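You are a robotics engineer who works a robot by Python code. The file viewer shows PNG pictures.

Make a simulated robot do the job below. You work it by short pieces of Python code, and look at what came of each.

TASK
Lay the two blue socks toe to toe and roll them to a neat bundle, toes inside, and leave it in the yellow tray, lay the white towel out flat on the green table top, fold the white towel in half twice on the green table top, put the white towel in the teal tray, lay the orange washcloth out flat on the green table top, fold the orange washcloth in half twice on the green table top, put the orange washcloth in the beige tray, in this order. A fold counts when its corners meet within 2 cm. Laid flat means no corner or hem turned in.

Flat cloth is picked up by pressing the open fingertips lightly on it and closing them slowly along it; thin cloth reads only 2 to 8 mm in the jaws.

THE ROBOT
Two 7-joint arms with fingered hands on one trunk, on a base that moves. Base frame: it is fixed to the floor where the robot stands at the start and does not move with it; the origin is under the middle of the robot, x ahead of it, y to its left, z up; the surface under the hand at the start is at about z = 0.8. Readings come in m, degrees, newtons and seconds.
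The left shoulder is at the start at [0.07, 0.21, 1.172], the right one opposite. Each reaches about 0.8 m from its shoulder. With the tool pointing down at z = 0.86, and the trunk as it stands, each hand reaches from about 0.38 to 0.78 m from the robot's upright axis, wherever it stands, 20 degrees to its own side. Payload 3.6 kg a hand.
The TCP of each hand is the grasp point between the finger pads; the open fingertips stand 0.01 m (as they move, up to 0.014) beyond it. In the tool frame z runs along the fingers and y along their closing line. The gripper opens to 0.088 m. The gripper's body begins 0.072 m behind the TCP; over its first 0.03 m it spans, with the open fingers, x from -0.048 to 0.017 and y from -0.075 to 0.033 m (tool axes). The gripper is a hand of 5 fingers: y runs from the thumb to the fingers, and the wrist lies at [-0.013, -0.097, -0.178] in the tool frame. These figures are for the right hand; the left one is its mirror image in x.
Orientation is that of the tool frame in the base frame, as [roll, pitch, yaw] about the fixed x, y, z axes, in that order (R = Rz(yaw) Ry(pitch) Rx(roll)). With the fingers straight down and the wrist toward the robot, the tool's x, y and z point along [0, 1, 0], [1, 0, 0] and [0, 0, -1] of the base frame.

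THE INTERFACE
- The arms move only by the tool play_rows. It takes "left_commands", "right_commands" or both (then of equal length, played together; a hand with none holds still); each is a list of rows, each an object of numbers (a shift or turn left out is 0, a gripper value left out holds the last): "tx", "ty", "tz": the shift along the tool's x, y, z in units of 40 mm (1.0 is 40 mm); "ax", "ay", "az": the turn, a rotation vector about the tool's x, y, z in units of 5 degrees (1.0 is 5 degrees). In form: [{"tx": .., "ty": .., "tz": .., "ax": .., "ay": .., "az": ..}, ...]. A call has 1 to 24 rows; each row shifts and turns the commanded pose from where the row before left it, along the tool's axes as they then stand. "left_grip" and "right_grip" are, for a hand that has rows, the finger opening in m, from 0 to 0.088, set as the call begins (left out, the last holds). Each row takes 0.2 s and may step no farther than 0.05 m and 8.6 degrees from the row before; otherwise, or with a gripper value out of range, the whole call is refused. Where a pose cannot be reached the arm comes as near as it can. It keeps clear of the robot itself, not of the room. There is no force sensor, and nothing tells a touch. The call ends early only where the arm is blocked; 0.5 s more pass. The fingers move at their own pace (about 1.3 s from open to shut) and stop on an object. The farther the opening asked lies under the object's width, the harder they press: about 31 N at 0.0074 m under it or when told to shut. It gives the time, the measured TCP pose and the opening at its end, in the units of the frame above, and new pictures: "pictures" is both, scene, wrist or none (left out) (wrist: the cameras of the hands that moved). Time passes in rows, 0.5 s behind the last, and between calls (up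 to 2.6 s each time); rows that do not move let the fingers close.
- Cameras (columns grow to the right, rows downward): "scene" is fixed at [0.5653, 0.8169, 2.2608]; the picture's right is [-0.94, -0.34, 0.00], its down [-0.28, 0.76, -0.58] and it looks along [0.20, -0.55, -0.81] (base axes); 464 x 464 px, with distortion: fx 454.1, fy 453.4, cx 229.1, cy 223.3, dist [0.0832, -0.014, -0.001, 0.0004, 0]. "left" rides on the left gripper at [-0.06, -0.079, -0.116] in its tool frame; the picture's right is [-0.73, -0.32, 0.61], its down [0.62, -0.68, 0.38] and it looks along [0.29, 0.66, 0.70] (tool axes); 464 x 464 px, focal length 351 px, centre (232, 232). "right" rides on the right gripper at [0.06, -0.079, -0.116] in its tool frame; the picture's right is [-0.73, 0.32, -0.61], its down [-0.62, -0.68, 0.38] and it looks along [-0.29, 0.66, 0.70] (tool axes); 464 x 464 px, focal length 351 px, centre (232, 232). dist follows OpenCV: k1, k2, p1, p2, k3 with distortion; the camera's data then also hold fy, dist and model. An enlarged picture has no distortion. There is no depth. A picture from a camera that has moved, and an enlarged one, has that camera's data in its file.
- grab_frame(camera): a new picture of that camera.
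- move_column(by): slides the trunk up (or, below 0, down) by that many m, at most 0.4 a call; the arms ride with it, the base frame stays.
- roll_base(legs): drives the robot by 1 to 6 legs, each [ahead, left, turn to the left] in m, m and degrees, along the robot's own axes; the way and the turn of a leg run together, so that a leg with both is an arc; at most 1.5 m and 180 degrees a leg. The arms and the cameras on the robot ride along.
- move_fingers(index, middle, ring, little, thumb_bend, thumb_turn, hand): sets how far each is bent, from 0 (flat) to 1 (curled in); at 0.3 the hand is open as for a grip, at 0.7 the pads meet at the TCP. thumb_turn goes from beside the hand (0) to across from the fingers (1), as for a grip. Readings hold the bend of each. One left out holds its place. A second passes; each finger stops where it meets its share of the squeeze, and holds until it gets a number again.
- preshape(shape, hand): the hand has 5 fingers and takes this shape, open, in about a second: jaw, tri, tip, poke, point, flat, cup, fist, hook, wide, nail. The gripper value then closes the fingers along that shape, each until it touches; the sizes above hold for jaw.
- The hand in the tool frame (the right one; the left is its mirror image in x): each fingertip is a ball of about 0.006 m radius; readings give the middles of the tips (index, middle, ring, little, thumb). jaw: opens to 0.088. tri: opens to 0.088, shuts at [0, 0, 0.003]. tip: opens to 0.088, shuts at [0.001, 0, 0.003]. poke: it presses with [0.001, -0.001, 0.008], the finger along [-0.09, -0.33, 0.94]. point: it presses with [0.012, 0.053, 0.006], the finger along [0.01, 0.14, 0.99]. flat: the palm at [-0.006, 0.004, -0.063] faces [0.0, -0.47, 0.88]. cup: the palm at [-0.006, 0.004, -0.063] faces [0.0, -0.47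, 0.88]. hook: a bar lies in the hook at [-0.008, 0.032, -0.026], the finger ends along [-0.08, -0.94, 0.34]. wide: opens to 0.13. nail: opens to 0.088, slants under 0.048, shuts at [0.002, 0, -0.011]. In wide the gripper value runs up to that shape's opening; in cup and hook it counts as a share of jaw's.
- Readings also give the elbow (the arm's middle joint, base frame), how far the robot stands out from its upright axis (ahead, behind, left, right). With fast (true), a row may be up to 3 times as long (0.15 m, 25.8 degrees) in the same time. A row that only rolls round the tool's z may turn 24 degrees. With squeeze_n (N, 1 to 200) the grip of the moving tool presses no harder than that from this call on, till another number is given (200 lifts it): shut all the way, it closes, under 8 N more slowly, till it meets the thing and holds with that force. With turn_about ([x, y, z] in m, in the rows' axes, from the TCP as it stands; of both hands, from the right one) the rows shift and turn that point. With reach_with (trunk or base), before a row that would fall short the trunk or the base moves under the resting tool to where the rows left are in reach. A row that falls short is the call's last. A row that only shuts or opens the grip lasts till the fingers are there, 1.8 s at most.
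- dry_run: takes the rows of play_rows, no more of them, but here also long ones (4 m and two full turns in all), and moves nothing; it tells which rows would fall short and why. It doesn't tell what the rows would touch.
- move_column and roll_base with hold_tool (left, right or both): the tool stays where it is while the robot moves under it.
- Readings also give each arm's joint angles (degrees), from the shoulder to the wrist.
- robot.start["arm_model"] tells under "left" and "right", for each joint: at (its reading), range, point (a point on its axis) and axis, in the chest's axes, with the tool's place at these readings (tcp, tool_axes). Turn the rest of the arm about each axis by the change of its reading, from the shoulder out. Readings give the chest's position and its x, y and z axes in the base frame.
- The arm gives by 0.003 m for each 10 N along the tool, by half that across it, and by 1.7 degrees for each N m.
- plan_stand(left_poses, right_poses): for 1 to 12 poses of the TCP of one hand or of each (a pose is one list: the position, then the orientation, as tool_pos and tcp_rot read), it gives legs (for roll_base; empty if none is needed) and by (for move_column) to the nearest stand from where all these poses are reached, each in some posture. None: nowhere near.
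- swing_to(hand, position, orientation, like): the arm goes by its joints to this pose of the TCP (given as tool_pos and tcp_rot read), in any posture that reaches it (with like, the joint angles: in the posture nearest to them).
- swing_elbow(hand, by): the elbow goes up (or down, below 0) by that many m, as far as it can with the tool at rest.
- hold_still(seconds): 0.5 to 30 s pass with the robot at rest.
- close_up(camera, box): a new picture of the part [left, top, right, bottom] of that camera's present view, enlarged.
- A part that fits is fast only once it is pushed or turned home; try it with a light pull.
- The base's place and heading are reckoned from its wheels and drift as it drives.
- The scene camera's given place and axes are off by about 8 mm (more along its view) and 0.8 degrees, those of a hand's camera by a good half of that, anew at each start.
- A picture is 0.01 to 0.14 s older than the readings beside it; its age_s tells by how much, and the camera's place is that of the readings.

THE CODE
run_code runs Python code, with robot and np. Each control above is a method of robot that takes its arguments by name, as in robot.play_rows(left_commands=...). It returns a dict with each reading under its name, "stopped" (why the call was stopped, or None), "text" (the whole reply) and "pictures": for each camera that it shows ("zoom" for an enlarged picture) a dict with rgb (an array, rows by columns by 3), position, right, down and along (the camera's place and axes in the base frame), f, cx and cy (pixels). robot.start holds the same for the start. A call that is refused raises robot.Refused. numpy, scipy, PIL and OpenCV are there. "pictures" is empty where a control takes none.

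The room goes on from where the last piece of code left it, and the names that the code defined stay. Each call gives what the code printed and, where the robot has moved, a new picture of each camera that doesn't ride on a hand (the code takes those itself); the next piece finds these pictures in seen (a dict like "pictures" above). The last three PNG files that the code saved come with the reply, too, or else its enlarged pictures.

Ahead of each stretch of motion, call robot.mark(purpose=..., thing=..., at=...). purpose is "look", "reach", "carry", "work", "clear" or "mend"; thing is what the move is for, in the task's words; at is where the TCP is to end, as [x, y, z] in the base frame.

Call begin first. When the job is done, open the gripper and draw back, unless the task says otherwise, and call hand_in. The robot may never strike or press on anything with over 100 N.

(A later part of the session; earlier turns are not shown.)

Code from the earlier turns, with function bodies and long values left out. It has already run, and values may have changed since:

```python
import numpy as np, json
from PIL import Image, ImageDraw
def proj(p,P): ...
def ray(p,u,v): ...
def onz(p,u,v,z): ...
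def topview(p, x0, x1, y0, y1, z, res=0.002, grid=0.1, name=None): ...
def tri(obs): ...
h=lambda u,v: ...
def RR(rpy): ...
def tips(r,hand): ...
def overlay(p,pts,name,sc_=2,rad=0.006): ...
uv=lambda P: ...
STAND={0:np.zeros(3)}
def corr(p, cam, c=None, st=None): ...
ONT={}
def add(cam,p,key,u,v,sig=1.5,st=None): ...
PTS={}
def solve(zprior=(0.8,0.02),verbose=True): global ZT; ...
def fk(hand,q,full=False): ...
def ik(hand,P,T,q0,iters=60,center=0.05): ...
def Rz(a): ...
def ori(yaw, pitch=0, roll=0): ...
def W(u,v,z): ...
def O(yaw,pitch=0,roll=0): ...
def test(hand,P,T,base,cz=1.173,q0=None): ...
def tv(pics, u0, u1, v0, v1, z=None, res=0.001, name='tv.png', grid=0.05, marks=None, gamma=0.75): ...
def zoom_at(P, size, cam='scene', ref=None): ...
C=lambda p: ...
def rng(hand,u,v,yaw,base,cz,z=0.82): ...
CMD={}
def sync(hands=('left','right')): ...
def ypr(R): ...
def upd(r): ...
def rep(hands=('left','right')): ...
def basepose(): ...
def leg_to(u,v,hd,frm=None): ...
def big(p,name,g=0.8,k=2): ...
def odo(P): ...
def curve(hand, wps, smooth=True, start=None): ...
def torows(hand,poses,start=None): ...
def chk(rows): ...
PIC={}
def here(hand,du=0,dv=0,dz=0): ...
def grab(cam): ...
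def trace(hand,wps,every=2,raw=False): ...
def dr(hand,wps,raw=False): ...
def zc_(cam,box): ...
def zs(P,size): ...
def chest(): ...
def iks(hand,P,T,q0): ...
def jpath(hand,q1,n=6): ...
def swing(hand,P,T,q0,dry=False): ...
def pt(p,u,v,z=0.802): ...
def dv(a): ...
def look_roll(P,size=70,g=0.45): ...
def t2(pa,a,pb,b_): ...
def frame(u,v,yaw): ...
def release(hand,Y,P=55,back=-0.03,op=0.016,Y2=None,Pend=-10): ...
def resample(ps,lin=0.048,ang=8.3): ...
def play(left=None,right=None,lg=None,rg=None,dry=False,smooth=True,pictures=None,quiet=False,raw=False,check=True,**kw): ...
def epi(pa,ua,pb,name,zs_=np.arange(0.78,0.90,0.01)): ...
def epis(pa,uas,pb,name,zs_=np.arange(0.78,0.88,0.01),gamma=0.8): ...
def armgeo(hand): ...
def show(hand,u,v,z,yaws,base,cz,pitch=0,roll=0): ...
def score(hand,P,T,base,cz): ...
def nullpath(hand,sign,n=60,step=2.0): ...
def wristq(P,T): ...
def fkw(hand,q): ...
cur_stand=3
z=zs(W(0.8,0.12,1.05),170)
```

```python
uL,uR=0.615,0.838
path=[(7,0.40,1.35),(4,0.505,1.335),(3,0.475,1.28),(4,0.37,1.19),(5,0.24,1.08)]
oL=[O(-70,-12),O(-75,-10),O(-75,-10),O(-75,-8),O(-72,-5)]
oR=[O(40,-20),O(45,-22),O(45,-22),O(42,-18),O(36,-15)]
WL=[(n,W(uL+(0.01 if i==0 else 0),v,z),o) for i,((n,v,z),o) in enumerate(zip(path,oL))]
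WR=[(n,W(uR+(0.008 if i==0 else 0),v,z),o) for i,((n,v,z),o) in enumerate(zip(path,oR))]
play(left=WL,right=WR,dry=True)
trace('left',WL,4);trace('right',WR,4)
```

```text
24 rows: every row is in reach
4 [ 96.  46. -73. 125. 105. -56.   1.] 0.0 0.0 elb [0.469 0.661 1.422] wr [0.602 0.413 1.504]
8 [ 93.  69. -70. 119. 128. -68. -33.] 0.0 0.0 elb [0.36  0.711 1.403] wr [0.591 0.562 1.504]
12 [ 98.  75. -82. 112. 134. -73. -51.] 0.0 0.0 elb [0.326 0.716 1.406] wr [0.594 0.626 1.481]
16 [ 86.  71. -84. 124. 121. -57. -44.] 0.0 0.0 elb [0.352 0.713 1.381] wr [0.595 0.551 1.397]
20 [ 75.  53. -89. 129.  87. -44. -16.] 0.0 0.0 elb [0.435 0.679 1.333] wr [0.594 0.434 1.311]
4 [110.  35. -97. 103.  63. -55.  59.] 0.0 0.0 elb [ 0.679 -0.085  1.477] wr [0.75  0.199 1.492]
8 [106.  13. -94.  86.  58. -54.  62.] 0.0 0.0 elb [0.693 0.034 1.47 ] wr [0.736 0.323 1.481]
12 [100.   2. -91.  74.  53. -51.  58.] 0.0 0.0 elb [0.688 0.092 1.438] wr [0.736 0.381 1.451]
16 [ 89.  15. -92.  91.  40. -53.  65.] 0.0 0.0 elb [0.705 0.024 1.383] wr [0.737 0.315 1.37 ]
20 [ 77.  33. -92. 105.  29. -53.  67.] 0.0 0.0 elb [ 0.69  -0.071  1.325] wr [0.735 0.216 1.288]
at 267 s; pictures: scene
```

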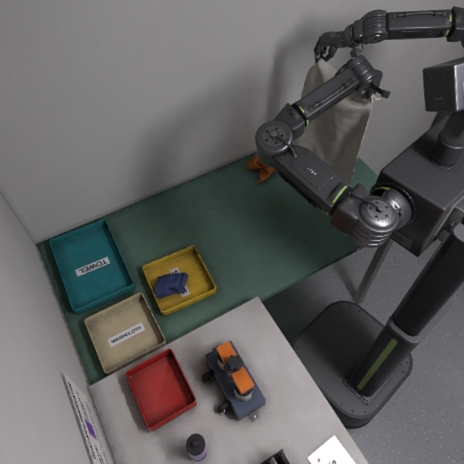

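```python
robot.mark(purpose='carry',thing='white towel',at=[float(x) for x in W(uR,0.505,1.33)])
WL=[(2,W(0.677,0.125,1.35),O(-63,-12)),(6,W(0.628,0.39,1.345),O(-70,-12)),(4,W(uL,0.505,1.33),O(-75,-10))]
WR=[(2,W(0.889,0.156,1.354),O(33,-16)),(6,W(0.848,0.397,1.347),O(40,-20)),(4,W(uR,0.505,1.33),O(45,-22))]
play(left=WL,right=WR,pictures='wrist')
z=zs(W(0.73,0.5,1.05),170); big(z,'z.png');big(PIC['left'],'l.png');big(PIC['right'],'r.png')
```

```text
t 271.5 stopped None base [ 0.281  0.188 14.3  ] chest z 1.3903
  left [0.6159 0.5049 1.3295] [-74.8 -10.1   0. ] err mm [ 0.9 -0.1 -0.5] w 0.0 q [76, 73, -54, 112, 129, -79, -46] elb [0.334 0.716 1.376] bend [0.7, 0.73, 0.72, 0.72, 0.71, 1.0] tipz [1.3282 1.3263 1.329  1.339  1.3262]
  right [0.8379 0.5058 1.3273] [ 44.8 -21.9  -0.1] err mm [-0.1  0.8 -2.7] w 0.0001 q [113, -1, -110, 74, 64, -40, 68] elb [0.668 0.104 1.501] bend [0.7, 0.71, 0.72, 0.72, 0.69, 1.0] tipz [1.3253 1.3233 1.3277 1.3367 1.3207]
at 272 s; pictures: scene, z.png, l.png, r.png
```

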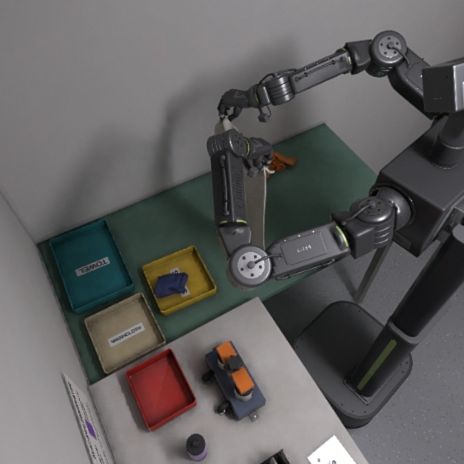

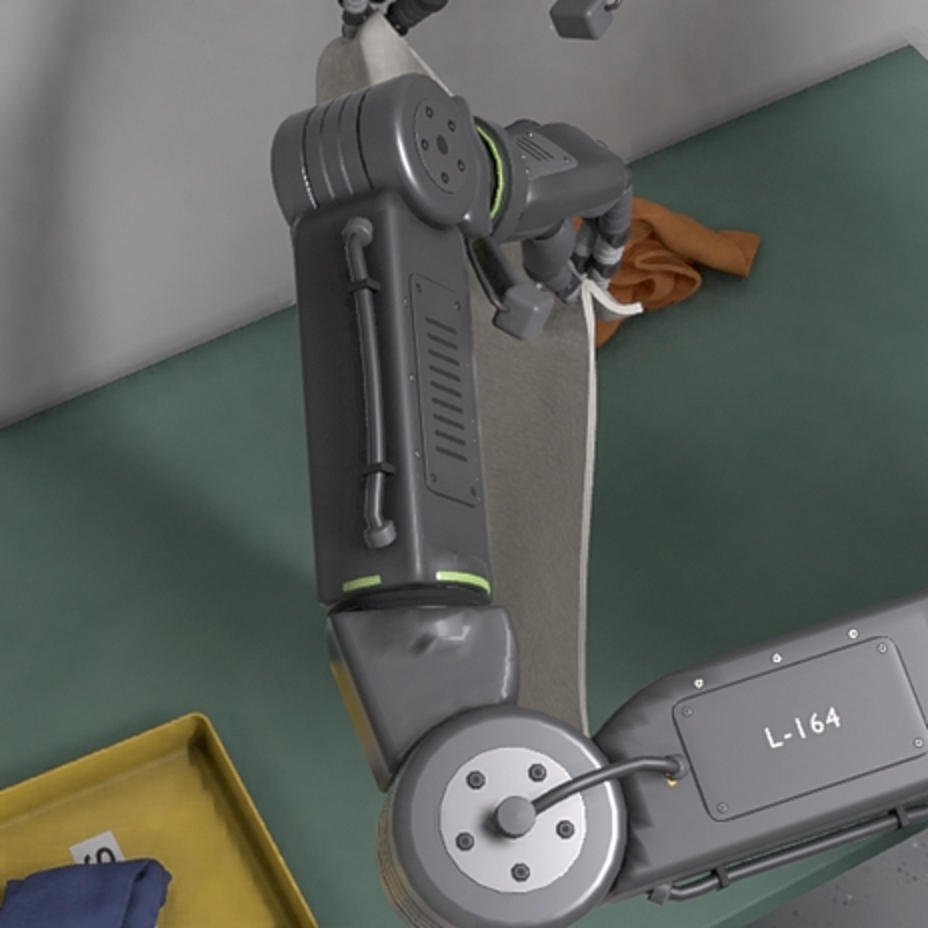

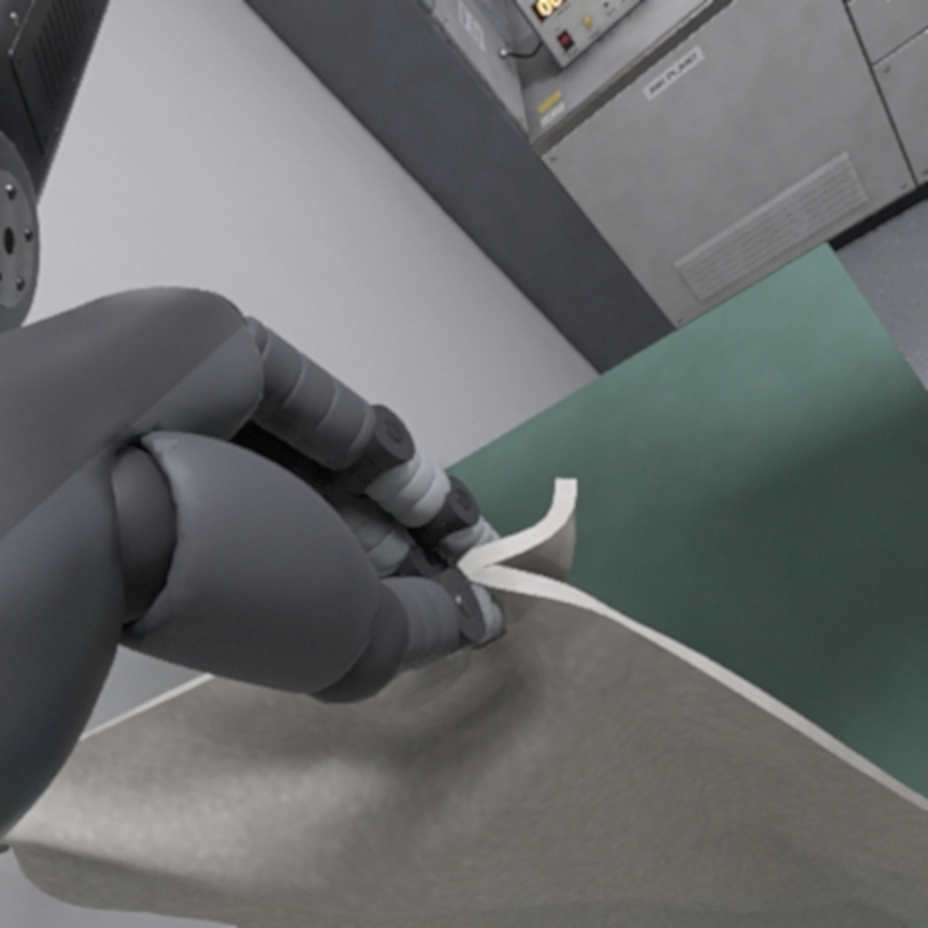

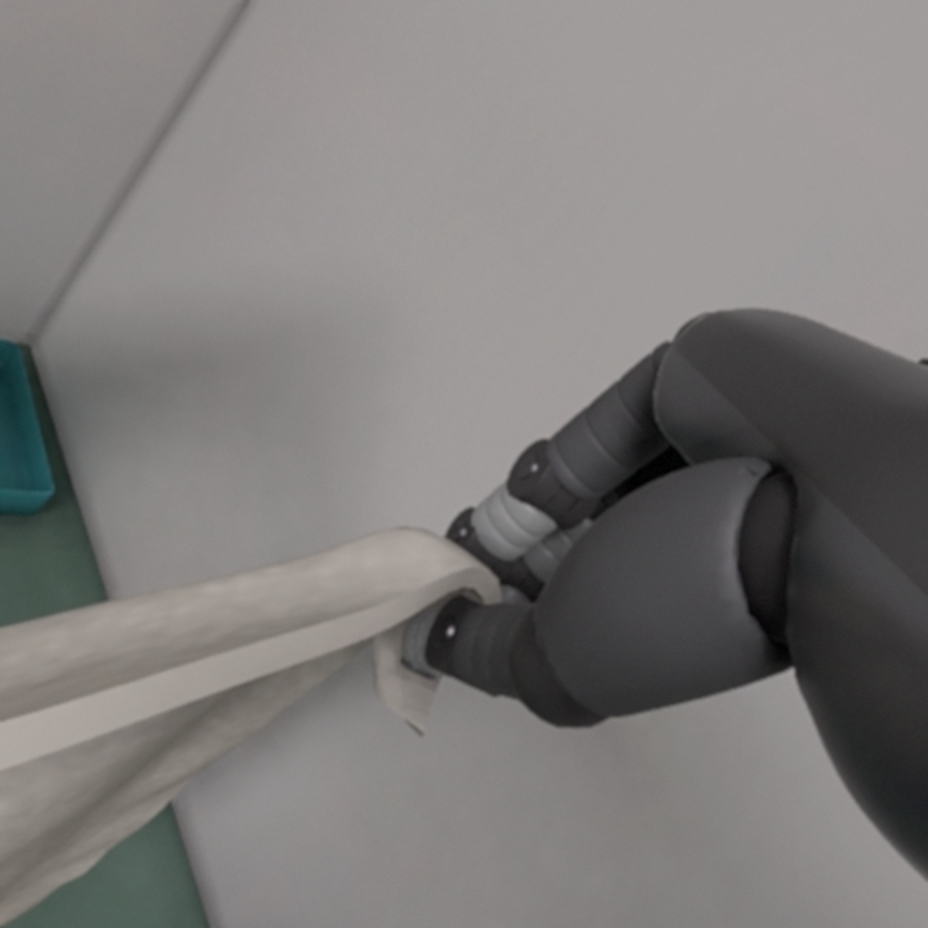

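```python
robot.mark(purpose='work',thing='white towel',at=[float(x) for x in W(uR,0.22,1.08)])
WL=[(3,W(uL,0.465,1.285),O(-75,-10)),(4,W(uL,0.355,1.19),O(-75,-8)),(5,W(uL,0.22,1.08),O(-72,-5))]
WR=[(3,W(uR,0.465,1.287),O(45,-22)),(4,W(uR,0.355,1.192),O(42,-20)),(5,W(uR,0.22,1.082),O(36,-20))]
play(left=WL,right=WR,pictures='wrist')
z=zs(W(0.73,0.38,0.9),170); big(z,'z.png');big(PIC['left'],'l.png');big(PIC['right'],'r.png')
```

```text
t 274.8 stopped None base [ 0.281  0.188 14.3  ] chest z 1.3873
  left [0.6162 0.2214 1.0784] [-72.4  -4.9  -0.2] err mm [ 1.2  1.4 -1.6] w 0.0 q [57, 33, -84, 123, 59, -52, 2] elb [0.487 0.603 1.24 ] bend [0.7, 0.73, 0.72, 0.72, 0.71, 1.0] tipz [1.0766 1.0754 1.0781 1.0879 1.0755]
  right [0.8371 0.218  1.0817] [ 35.9 -19.8  -0.2] err mm [-0.9 -2.  -0.3] w 0.0001 q [88, 44, -120, 112, 4, -43, 98] elb [ 0.673 -0.13   1.364] bend [0.7, 0.71, 0.72, 0.72, 0.69, 1.0] tipz [1.0795 1.0777 1.0822 1.0913 1.0754]
at 275 s; pictures: scene, z.png, l.png, r.png
```

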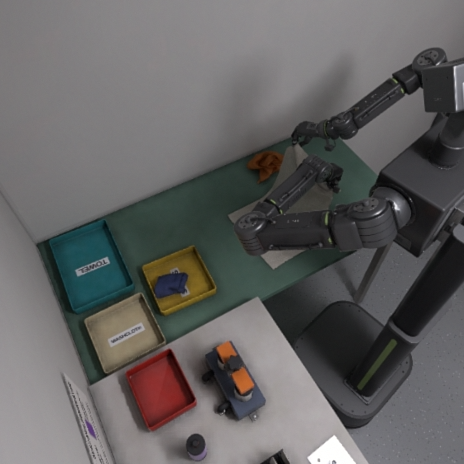

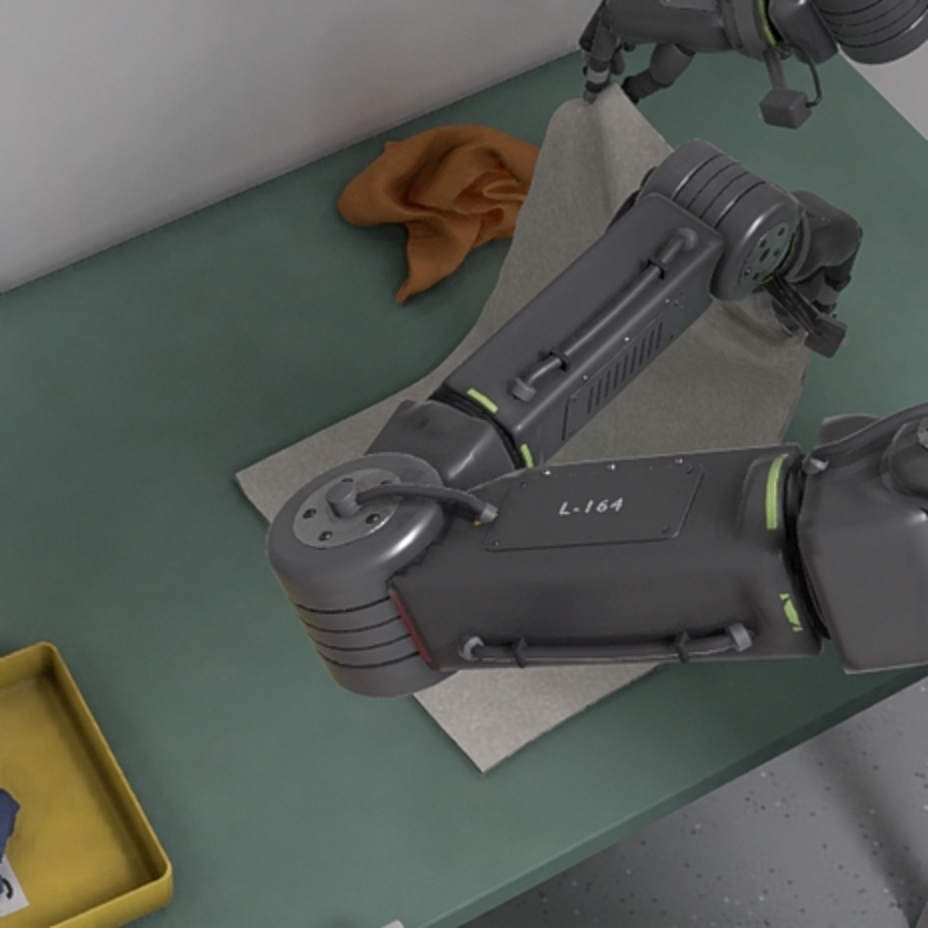

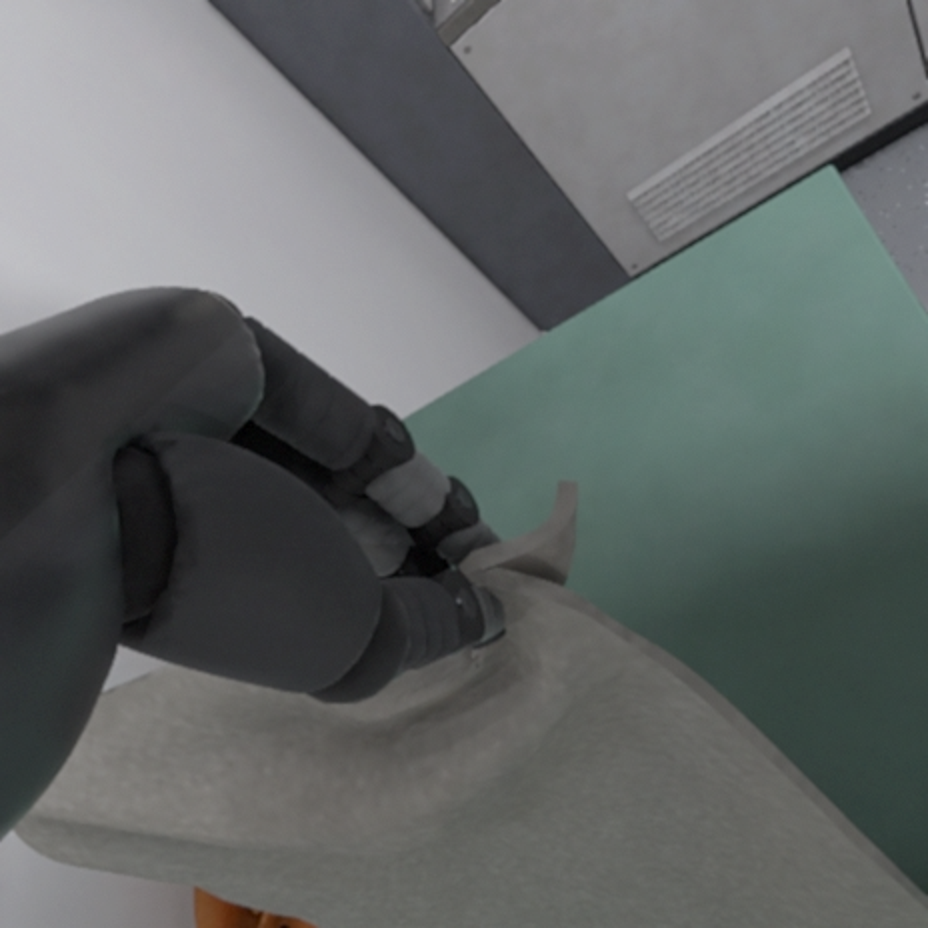

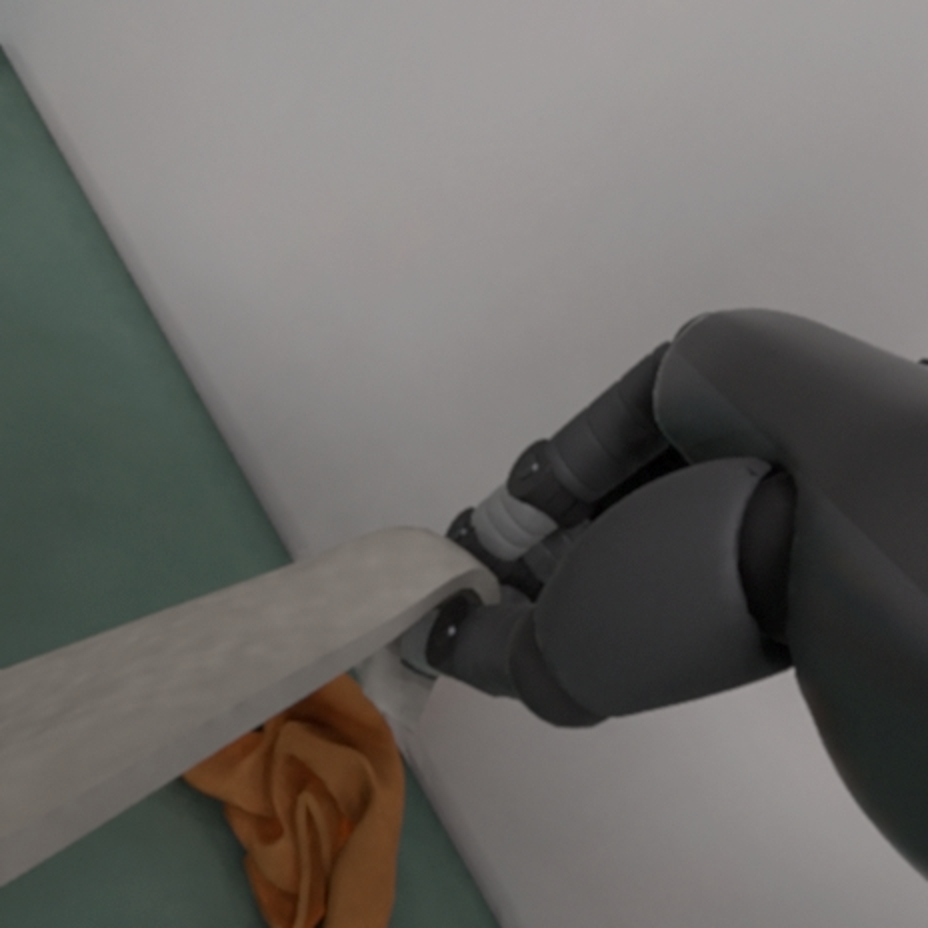

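```python
print(pt(z,235,475),pt(z,483,771),pt(z,420,380),pt(z,660,668))
WL=[(4,W(uL,0.115,0.975),O(-72,-4)),(4,W(uL,0.025,0.885),O(-72,-2)),(3,W(uL,-0.02,0.835),O(-72,0))]
WR=[(4,W(uR,0.115,0.98),O(34,-22,3)),(4,W(uR,0.025,0.895),O(30,-26,8)),(3,W(uR+0.002,-0.022,0.862),O(28,-28,12))]
play(left=WL,right=WR,dry=True)
T=WR[-1][2];print(uv(WR[-1][1]+T@np.array([-0.013,-0.097,-0.178])),uv(WR[-1][1]+T@np.array([0.06,-0.079,-0.116])))
trace('left',WL,3);trace('right',WR,3)
```

```text
[0.861 0.487] [0.565 0.46 ] [0.871 0.324] [0.575 0.311]
11 rows: left hand would fall short: row 9, 10, 11 (row 9: the arm would meet the robot's body; short by 0.01 m and 0.0 degrees; the last pose is in reach with the trunk moved by -0.15 m; with reach_with the robot looks for a place from which the rows are in reach)
[ 0.707 -0.133  0.968] [ 0.709 -0.04   0.938]
3 [ 48.  17. -90. 107.  45. -49.   5.] 0.0 0.0 elb [0.5   0.525 1.186] wr [0.593 0.248 1.17 ]
6 [ 39.   2. -91.  86.  39. -45.   1.] 0.0 0.0 elb [0.49  0.44  1.149] wr [0.594 0.172 1.1  ]
9 [ 32. -13. -90.  59.  39. -37. -10.] 0.0 0.0 elb [0.469 0.354 1.139] wr [0.596 0.108 1.042]
11 [ 29. -23. -90.  40.  43. -30. -18.] 0.004 0.6 elb [0.459 0.302 1.15 ] wr [0.594 0.08  1.014]
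3 [ 57.  57. -96. 105. -13. -30.  94.] 0.0 0.0 elb [ 0.611 -0.192  1.28 ] wr [0.72  0.037 1.133]
6 [ 25.  57. -67.  91. -44. -14. 112.] 0.0 0.0 elb [ 0.547 -0.21   1.222] wr [ 0.714 -0.039  1.054]
9 [ -2.  36. -15.  74. -63.  15. 104.] 0.0 0.0 elb [ 0.458 -0.16   1.134] wr [ 0.708 -0.101  0.993]
at 276 s; pictures: scene
```

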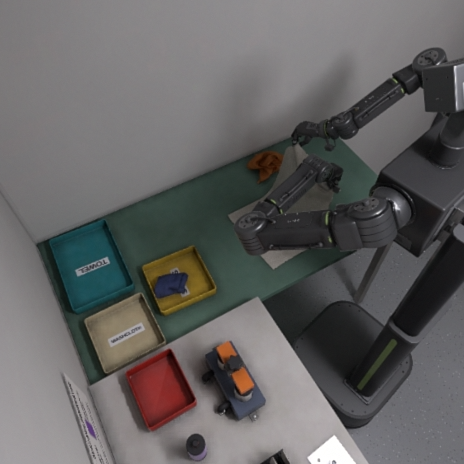

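```python
robot.mark(purpose='work',thing='white towel',at=[float(x) for x in W(0.847,0.0,0.862)])
r=upd(robot.move_column(by=-0.22,hold_tool='both'));print(r['stopped']);sync();rep()
WL=[(4,W(0.619,0.113,0.975),O(-72,-4)),(4,W(0.622,0.02,0.885),O(-72,-2)),(3,W(0.624,-0.03,0.832),O(-72,0))]
WR=[(4,W(0.842,0.123,0.98),O(36,-22,3)),(4,W(0.846,0.035,0.895),O(35,-25,8)),(3,W(0.85,-0.012,0.86),O(35,-27,12))]
play(left=WL,right=WR,dry=True)
trace('left',WL,3);trace('right',WR,3)
```

```text
None
t 280.2 stopped None base [ 0.281  0.188 14.3  ] chest z 1.1689
  left [0.6175 0.2204 1.0778] [-71.6  -5.    0. ] err mm [0. 0. 0.] w 0.0 q [82, 28, -65, 128, 88, -70, 13] elb [0.54  0.598 1.137] bend [0.7, 0.73, 0.72, 0.72, 0.71, 1.0] tipz [1.076  1.0748 1.0776 1.0874 1.0749]
  right [0.8372 0.2174 1.0826] [ 35.9 -19.9   0. ] err mm [0. 0. 0.] w 0.0001 q [125, 48, -122, 121, 50, -43, 76] elb [ 0.633 -0.153  1.288] bend [0.7, 0.71, 0.72, 0.72, 0.69, 1.0] tipz [1.0804 1.0785 1.083  1.0921 1.0763]
11 rows: every row is in reach
3 [ 88.  16. -88. 122.  73. -54.  25.] 0.0 0.0 elb [0.576 0.539 1.16 ] wr [0.596 0.247 1.17 ]
6 [ 81.   1. -96. 109.  61. -51.  30.] 0.0 0.0 elb [0.596 0.461 1.119] wr [0.6   0.168 1.1  ]
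9 [ 69. -11. -97.  93.  54. -53.  25.] 0.0 0.0 elb [0.584 0.393 1.06 ] wr [0.603 0.101 1.041]
3 [  94.   67. -101.  124.   38.  -40.   63.] 0.0 0.0 elb [ 0.607 -0.224  1.173] wr [0.726 0.041 1.133]
6 [ 73.  77. -93. 120.  27. -23.  63.] 0.0 0.0 elb [ 0.558 -0.259  1.14 ] wr [ 0.728 -0.036  1.056]
9 [ 49.  81. -78. 110.   6.  -6.  81.] 0.0 0.0 elb [ 0.53  -0.272  1.125] wr [ 0.731 -0.102  0.996]
at 280 s; pictures: scene
```

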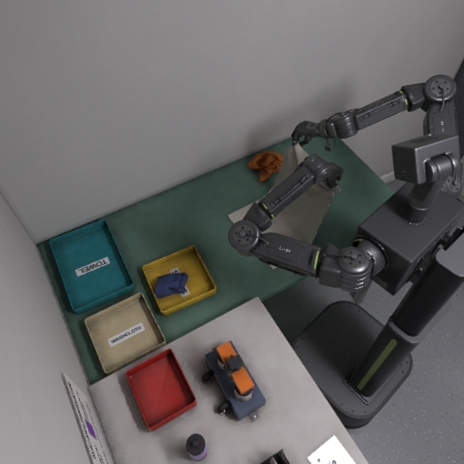

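```python
WR=[(4,W(0.842,0.123,0.98),O(36,-19,0)),(4,W(0.846,0.035,0.895),O(35,-18,3)),(3,W(0.85,-0.012,0.858),O(35,-18,5))]
play(left=WL,right=WR,pictures='wrist')
z=zs(W(0.73,0.22,0.82),170); big(z,'z.png');big(PIC['left'],'l.png');big(PIC['right'],'r.png')
```

```text
t 283.8 stopped None base [ 0.281  0.188 14.3  ] chest z 1.17
  left [ 0.622  -0.0298  0.8363] [-72.6  -0.1  -0.3] err mm [-2.   0.2  4.3] w 0.0 q [58, -16, -93, 84, 49, -56, 16] elb [0.557 0.357 1.017] bend [0.7, 0.73, 0.72, 0.72, 0.71, 1.0] tipz [0.8341 0.8336 0.8362 0.8458 0.8338]
  right [ 0.8508 -0.0094  0.8563] [ 34.9 -17.9   4.8] err mm [ 0.8  2.6 -1.7] w 0.0001 q [90, 79, -124, 107, 21, -6, 67] elb [ 0.547 -0.266  1.153] bend [0.7, 0.71, 0.72, 0.72, 0.69, 1.0] tipz [0.8545 0.8515 0.8548 0.8629 0.8505]
at 284 s; pictures: scene, z.png, l.png, r.png
```

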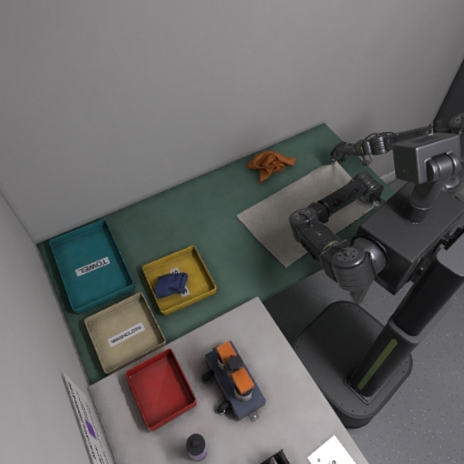

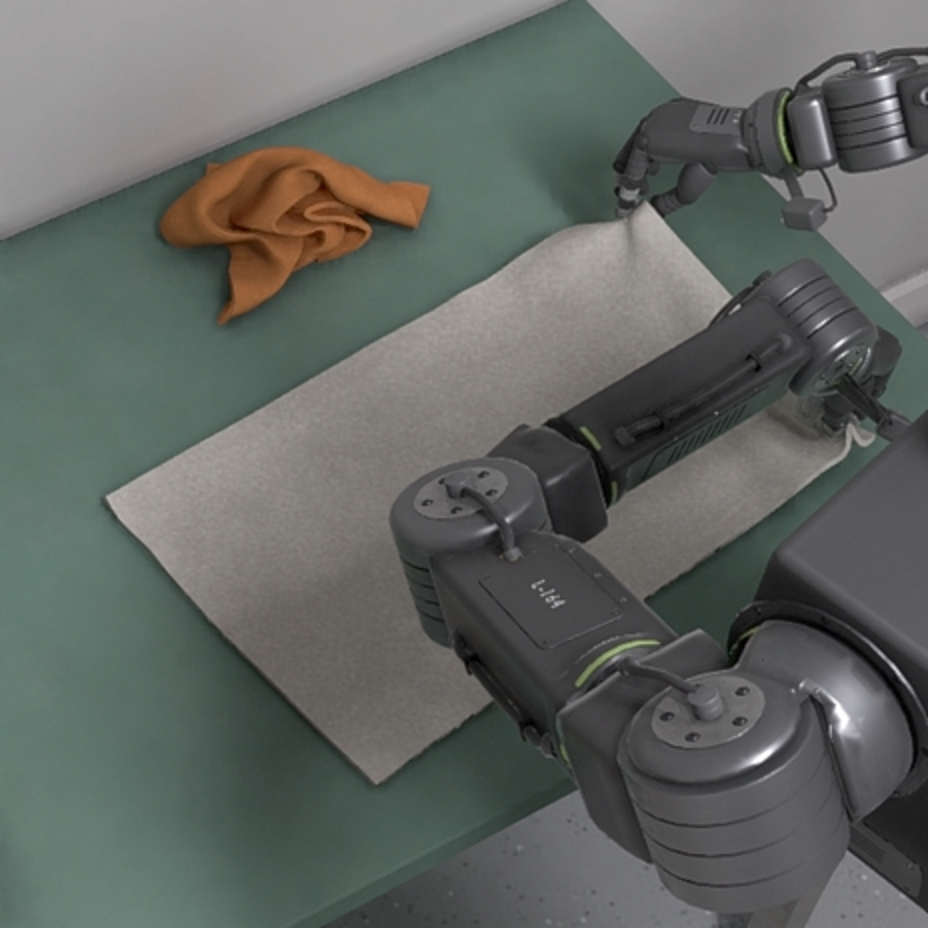

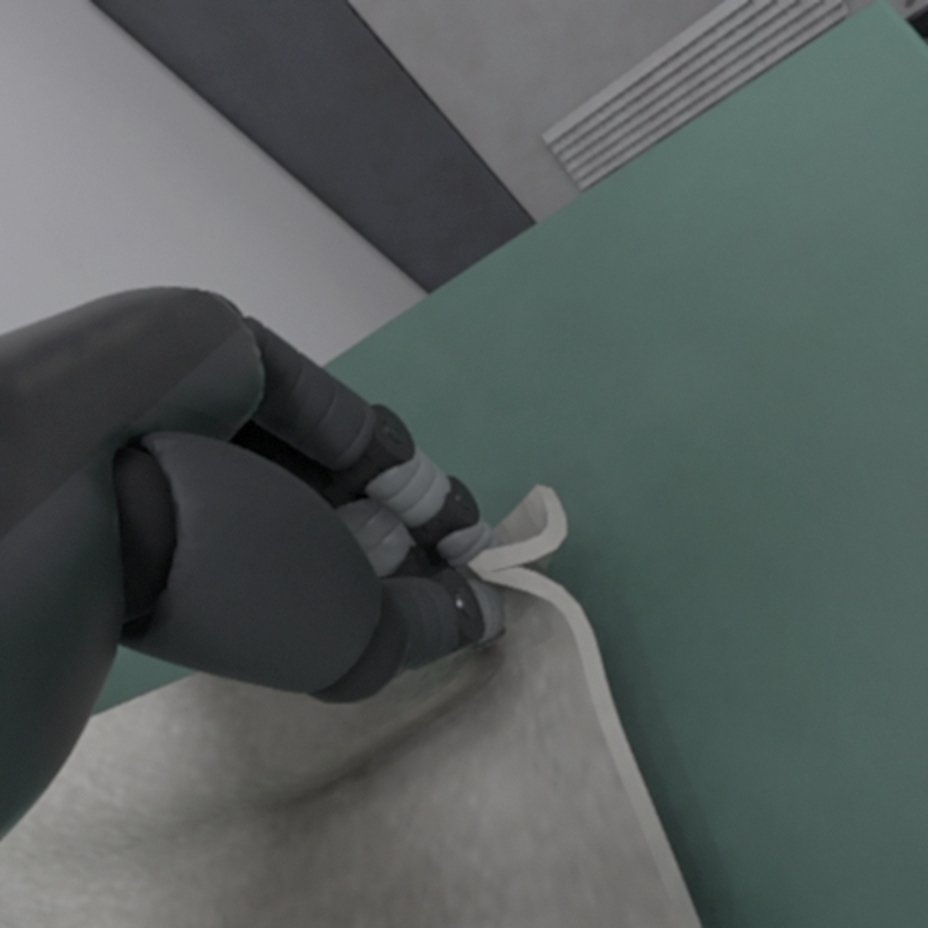

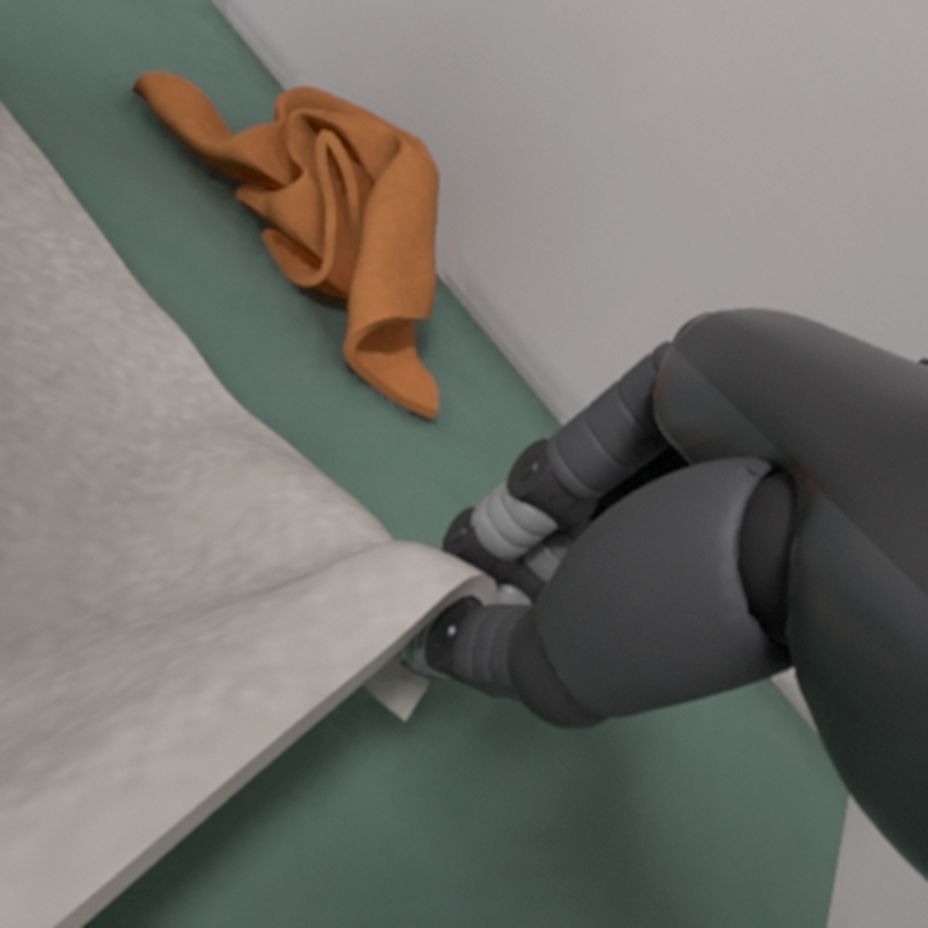

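```python
pr_w=PIC['right'];zw_r=zc_('right',[40,10,250,220])
robot.mark(purpose='clear',thing='white towel',at=[float(x) for x in W(0.875,-0.005,0.858)])
TL=CMD['left'][1];TR_=CMD['right'][1]
WL=[(2,here('left',0,0,0.002),TL),(3,here('left',0.0,0.012,0.035),TL)]
WR=[(2,here('right',0.012,0.006,0.002),TR_),(3,here('right',0.026,0.008,0.002),TR_)]
play(left=WL,right=WR,lg=0.035,rg=0.045,pictures='wrist')
z=zs(W(0.76,0.0,0.82),100); big(z,'z.png');big(grab('left'),'l.png');big(grab('right'),'r.png')
```

```text
t 285.4 stopped None base [ 0.281  0.188 14.3  ] chest z 1.17
  left [ 0.6211 -0.0177  0.8684] [-72.5  -0.1  -0.3] err mm [-2.9  0.3  1.4] w 0.035 q [61, -14, -90, 89, 51, -61, 17] elb [0.566 0.371 1.026] bend [0.54, 0.54, 0.54, 0.54, 0.54, 1.0] tipz [0.8657 0.8651 0.8681 0.8778 0.8661]
  right [ 0.8784 -0.0028  0.8602] [ 34.9 -17.9   4.9] err mm [2.4 1.2 0.2] w 0.0446 q [94, 74, -126, 102, 25, -5, 67] elb [ 0.573 -0.254  1.157] bend [0.5, 0.49, 0.5, 0.5, 0.49, 1.0] tipz [0.8665 0.8663 0.8675 0.8751 0.8486]
at 285 s; pictures: scene, z.png, l.png, r.png
```

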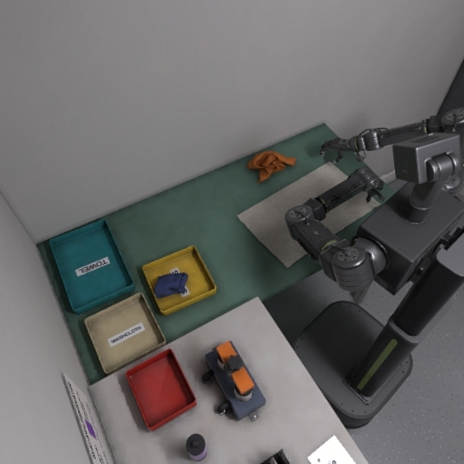

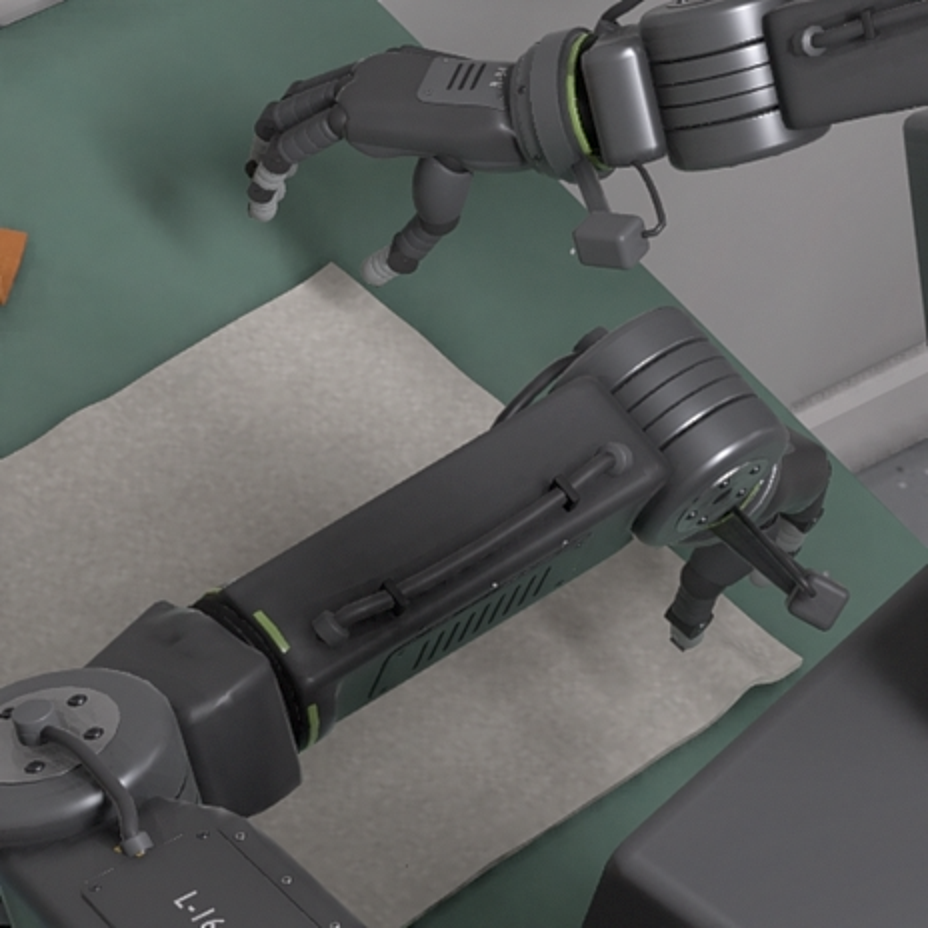

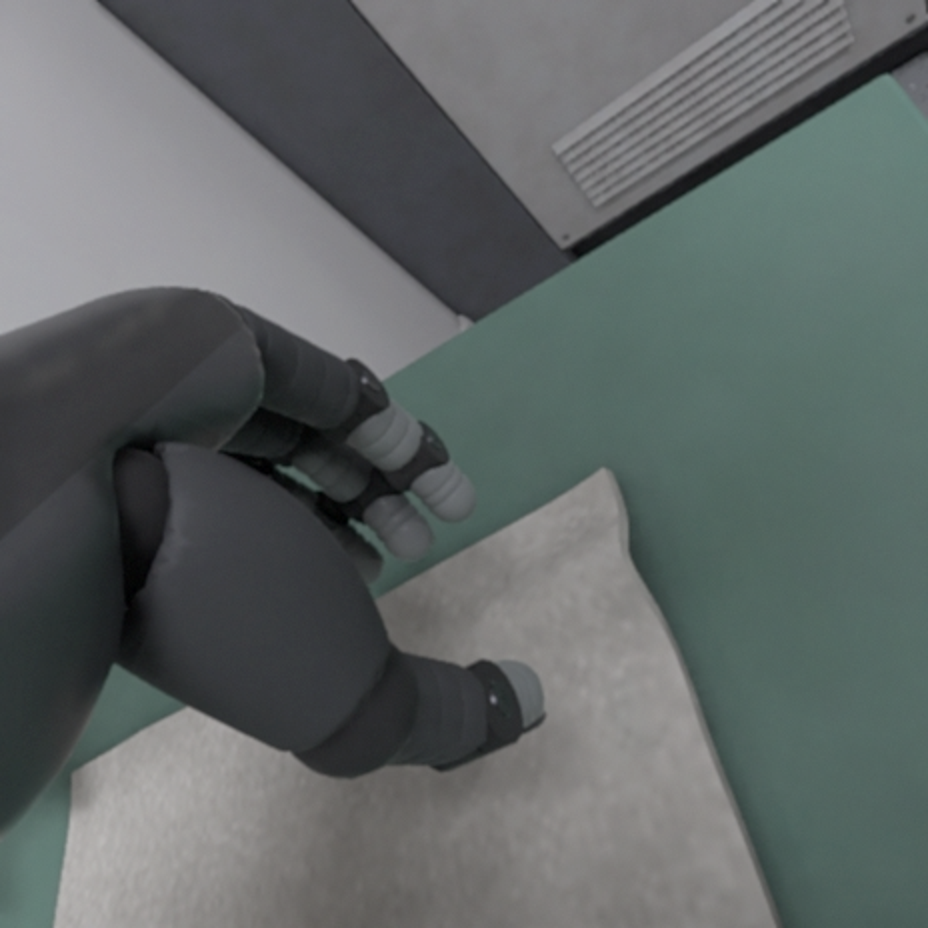

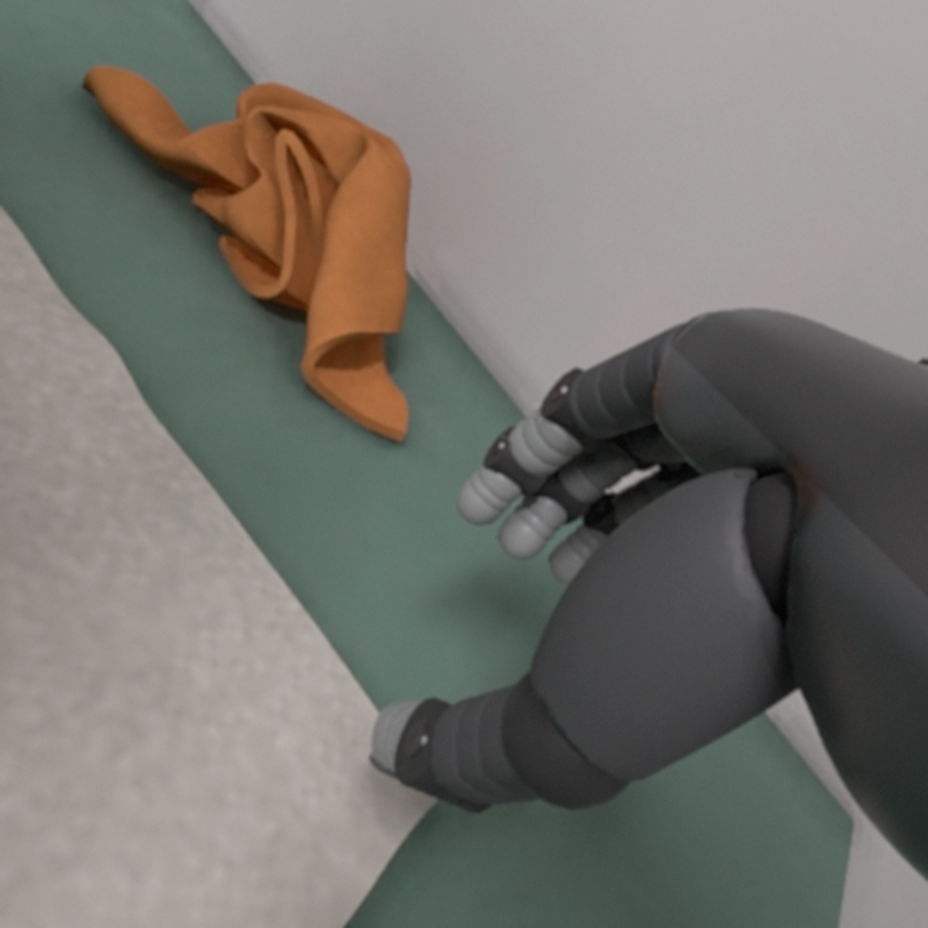

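```python
print({k:uv(v) for k,v in PTS.items()}); print(STAND)
```

```text
{'Ac1': array([0.863, 0.534, 0.801]), 'Ac2': array([0.868, 0.454, 0.801]), 'At1': array([0.545, 0.674, 0.801]), 'At2': array([0.508, 0.648, 0.801]), 'Bc1': array([0.993, 0.716, 0.801]), 'Bc2': array([0.931, 0.668, 0.802]), 'Bt1': array([1.034, 0.311, 0.801]), 'gray': array([0.479, 0.571, 0.846]), 'teal': array([1.054, 0.907, 0.831]), 'w1': array([0.94 , 0.285, 0.801]), 'yel': array([0.773, 0.664, 0.837]), 'Bt2': array([0.993, 0.326, 0.801]), 't1': array([ 0.863, -0.031,  0.801]), 'tc': array([ 1.098, -0.172,  0.8  ]), 'w2': array([0.974, 0.067, 0.804]), 't5': array([ 0.873, -0.107,  0.802])}
{0: array([0., 0., 0.]), 1: array([-0.0115584 , -0.00286841, -0.00236554]), 2: array([-0.00953523,  0.00292445, -0.0104611 ]), 3: array([-0.00953523,  0.00292445, -0.0104611 ])}
at 285 s; pictures: none, as the robot has not moved
```

```python
raw={}
def rz_(cam,cx,cy,s=60):
    x0=int(min(max(cx-s/2,0),464-s));y0=int(min(max(cy-s/2,0),464-s))
    return robot.close_up(camera=cam,box=[x0,y0,x0+s,y0+s])['pictures']['zoom']
def sheet(ps,name,cols=3,gamma=0.75):
    n=len(ps);rows=(n+cols-1)//cols
    im=Image.new('RGB',(464*cols,464*rows))
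    for i,p in enumerate(ps): im.paste(Image.fromarray((255*(p['rgb']/255.)**gamma).astype(np.uint8)),(464*(i%cols),464*(i//cols)))
    im.save(name)
sT1=zoom_at(W(0.60,-0.07,0.8),40);sT2=zoom_at(W(0.90,-0.03,0.8),40)
lT1=rz_('left',303,234,80);lT2=rz_('left',40,385,80)
rW2=rz_('right',200,215,80);rTC=rz_('right',424,410,80)
sheet([sT1,sT2,lT1,lT2,rW2,rTC],'s.png')
z=zs(W(0.73,0.22,0.82),170)
tv([z],0.5,0.98,-0.15,0.52,z=0.803,res=0.0007,grid=0.05,name='tv.png')
```

```text
at 285 s; pictures: s.png, tv.png
```

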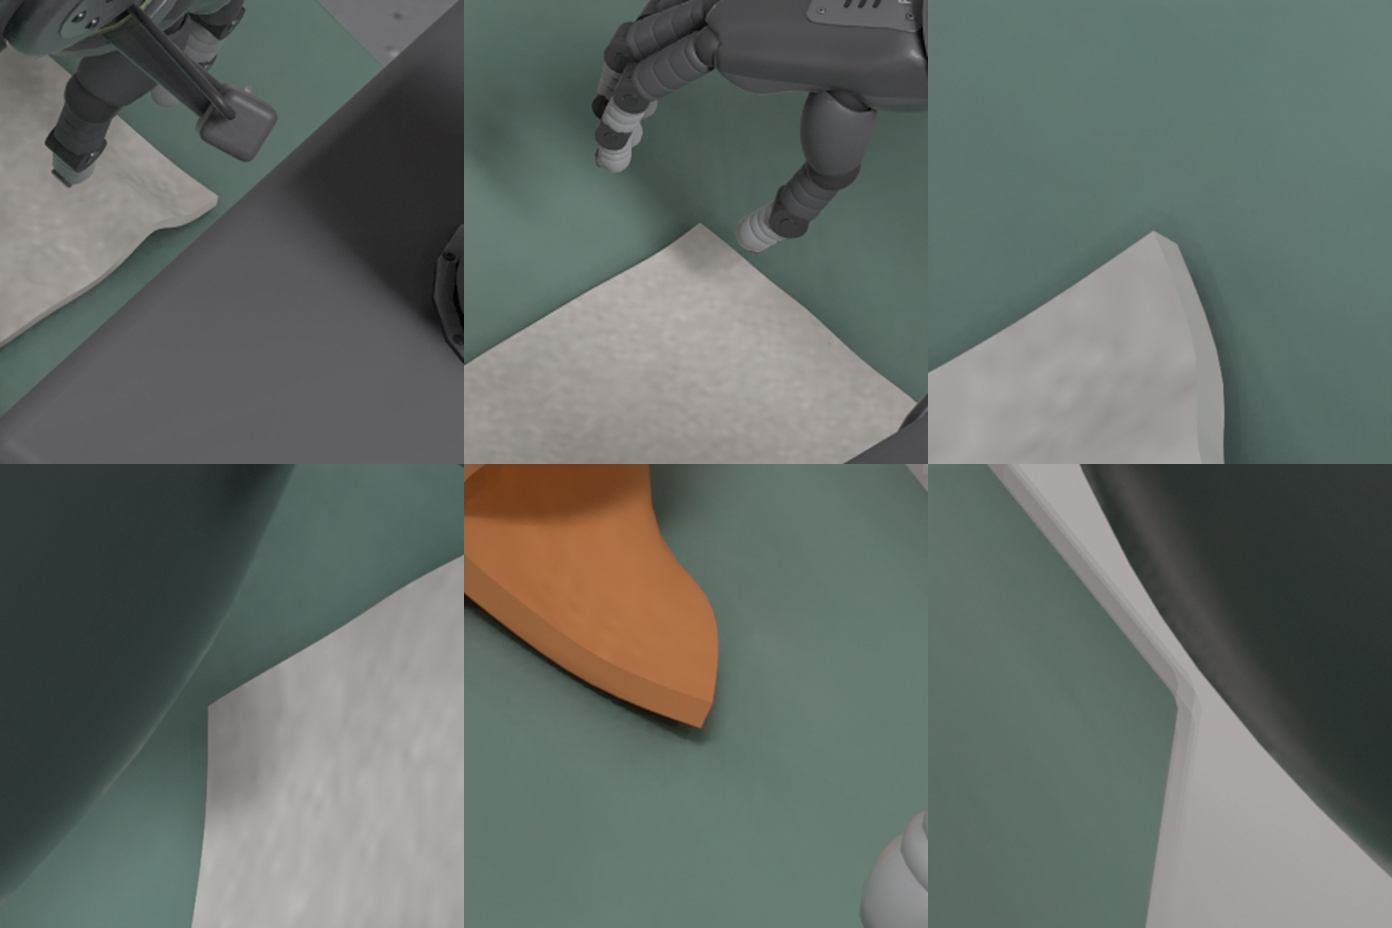

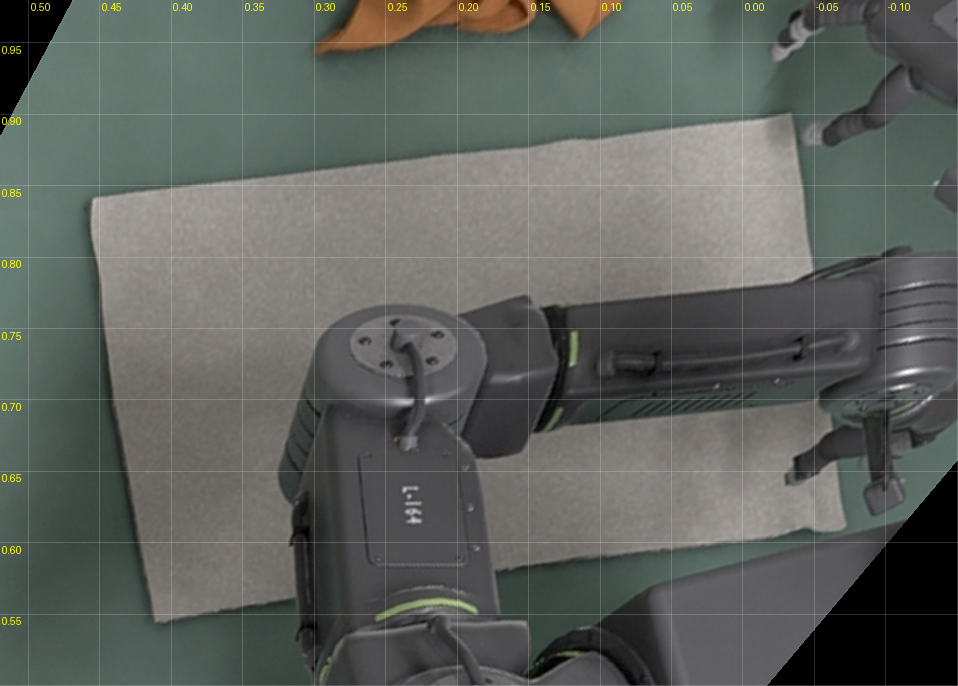

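```python
add('scene',sT1,'T1',217,197,2);add('left',lT1,'T1',1154-928,231,3)
add('scene',sT2,'T2',700-464,223,2);add('left',lT2,'T2',208,706-464,3)
add('right',rW2,'w2',712-464,704-464,5);add('right',rTC,'tc',1178-928,706-464,5)
ONT['T1']=0.005;ONT['T2']=0.005
solve(zprior=(0.799,0.001))
z=zs(W(0.73,0.22,0.82),170)
s3=zs(W(0.84,0.455,0.8),40);s4=zs(W(0.545,0.41,0.8),40);sheet([s3,s4],'s.png',2)
print(odo('T1'),odo('T2')) if callable(odo) else None
```

```text
ZT 0.7992 +- 0.0009
{'scene': array([-0.0013, -0.0016,  0.0105, -0.006 , -0.0121, -0.0036]), 'left': array([ 0.0024,  0.0016,  0.0037, -0.0028,  0.0013, -0.0001]), 'right': array([-0.0008, -0.0017,  0.0032,  0.0045, -0.0034,  0.0077])} {0: array([0., 0., 0.]), 1: array([-0.0114, -0.0024, -0.002 ]), 2: array([-0.0084,  0.0053, -0.0115]), 3: array([-0.0111,  0.0021, -0.007 ])}
big [] rms 0.4
Traceback (most recent call last):
  File "code145", line 8, in <module>
    print(odo('T1'),odo('T2')) if callable(odo) else None
          ~~~^^^^^^
  File "code12", line 8, in odo
    def odo(P): st=STAND[cur_stand];return Rot.from_euler('z',-st[2]).apply(P-np.r_[st[:2],0])
                                                                            ~^~~~~~~~~~~~~~~~
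numpy._core._exceptions._UFuncNoLoopError: ufunc 'subtract' did not contain a loop with signature matching types (dtype('<U2'), dtype('float64')) -> None
at 285 s; pictures: s.png
```

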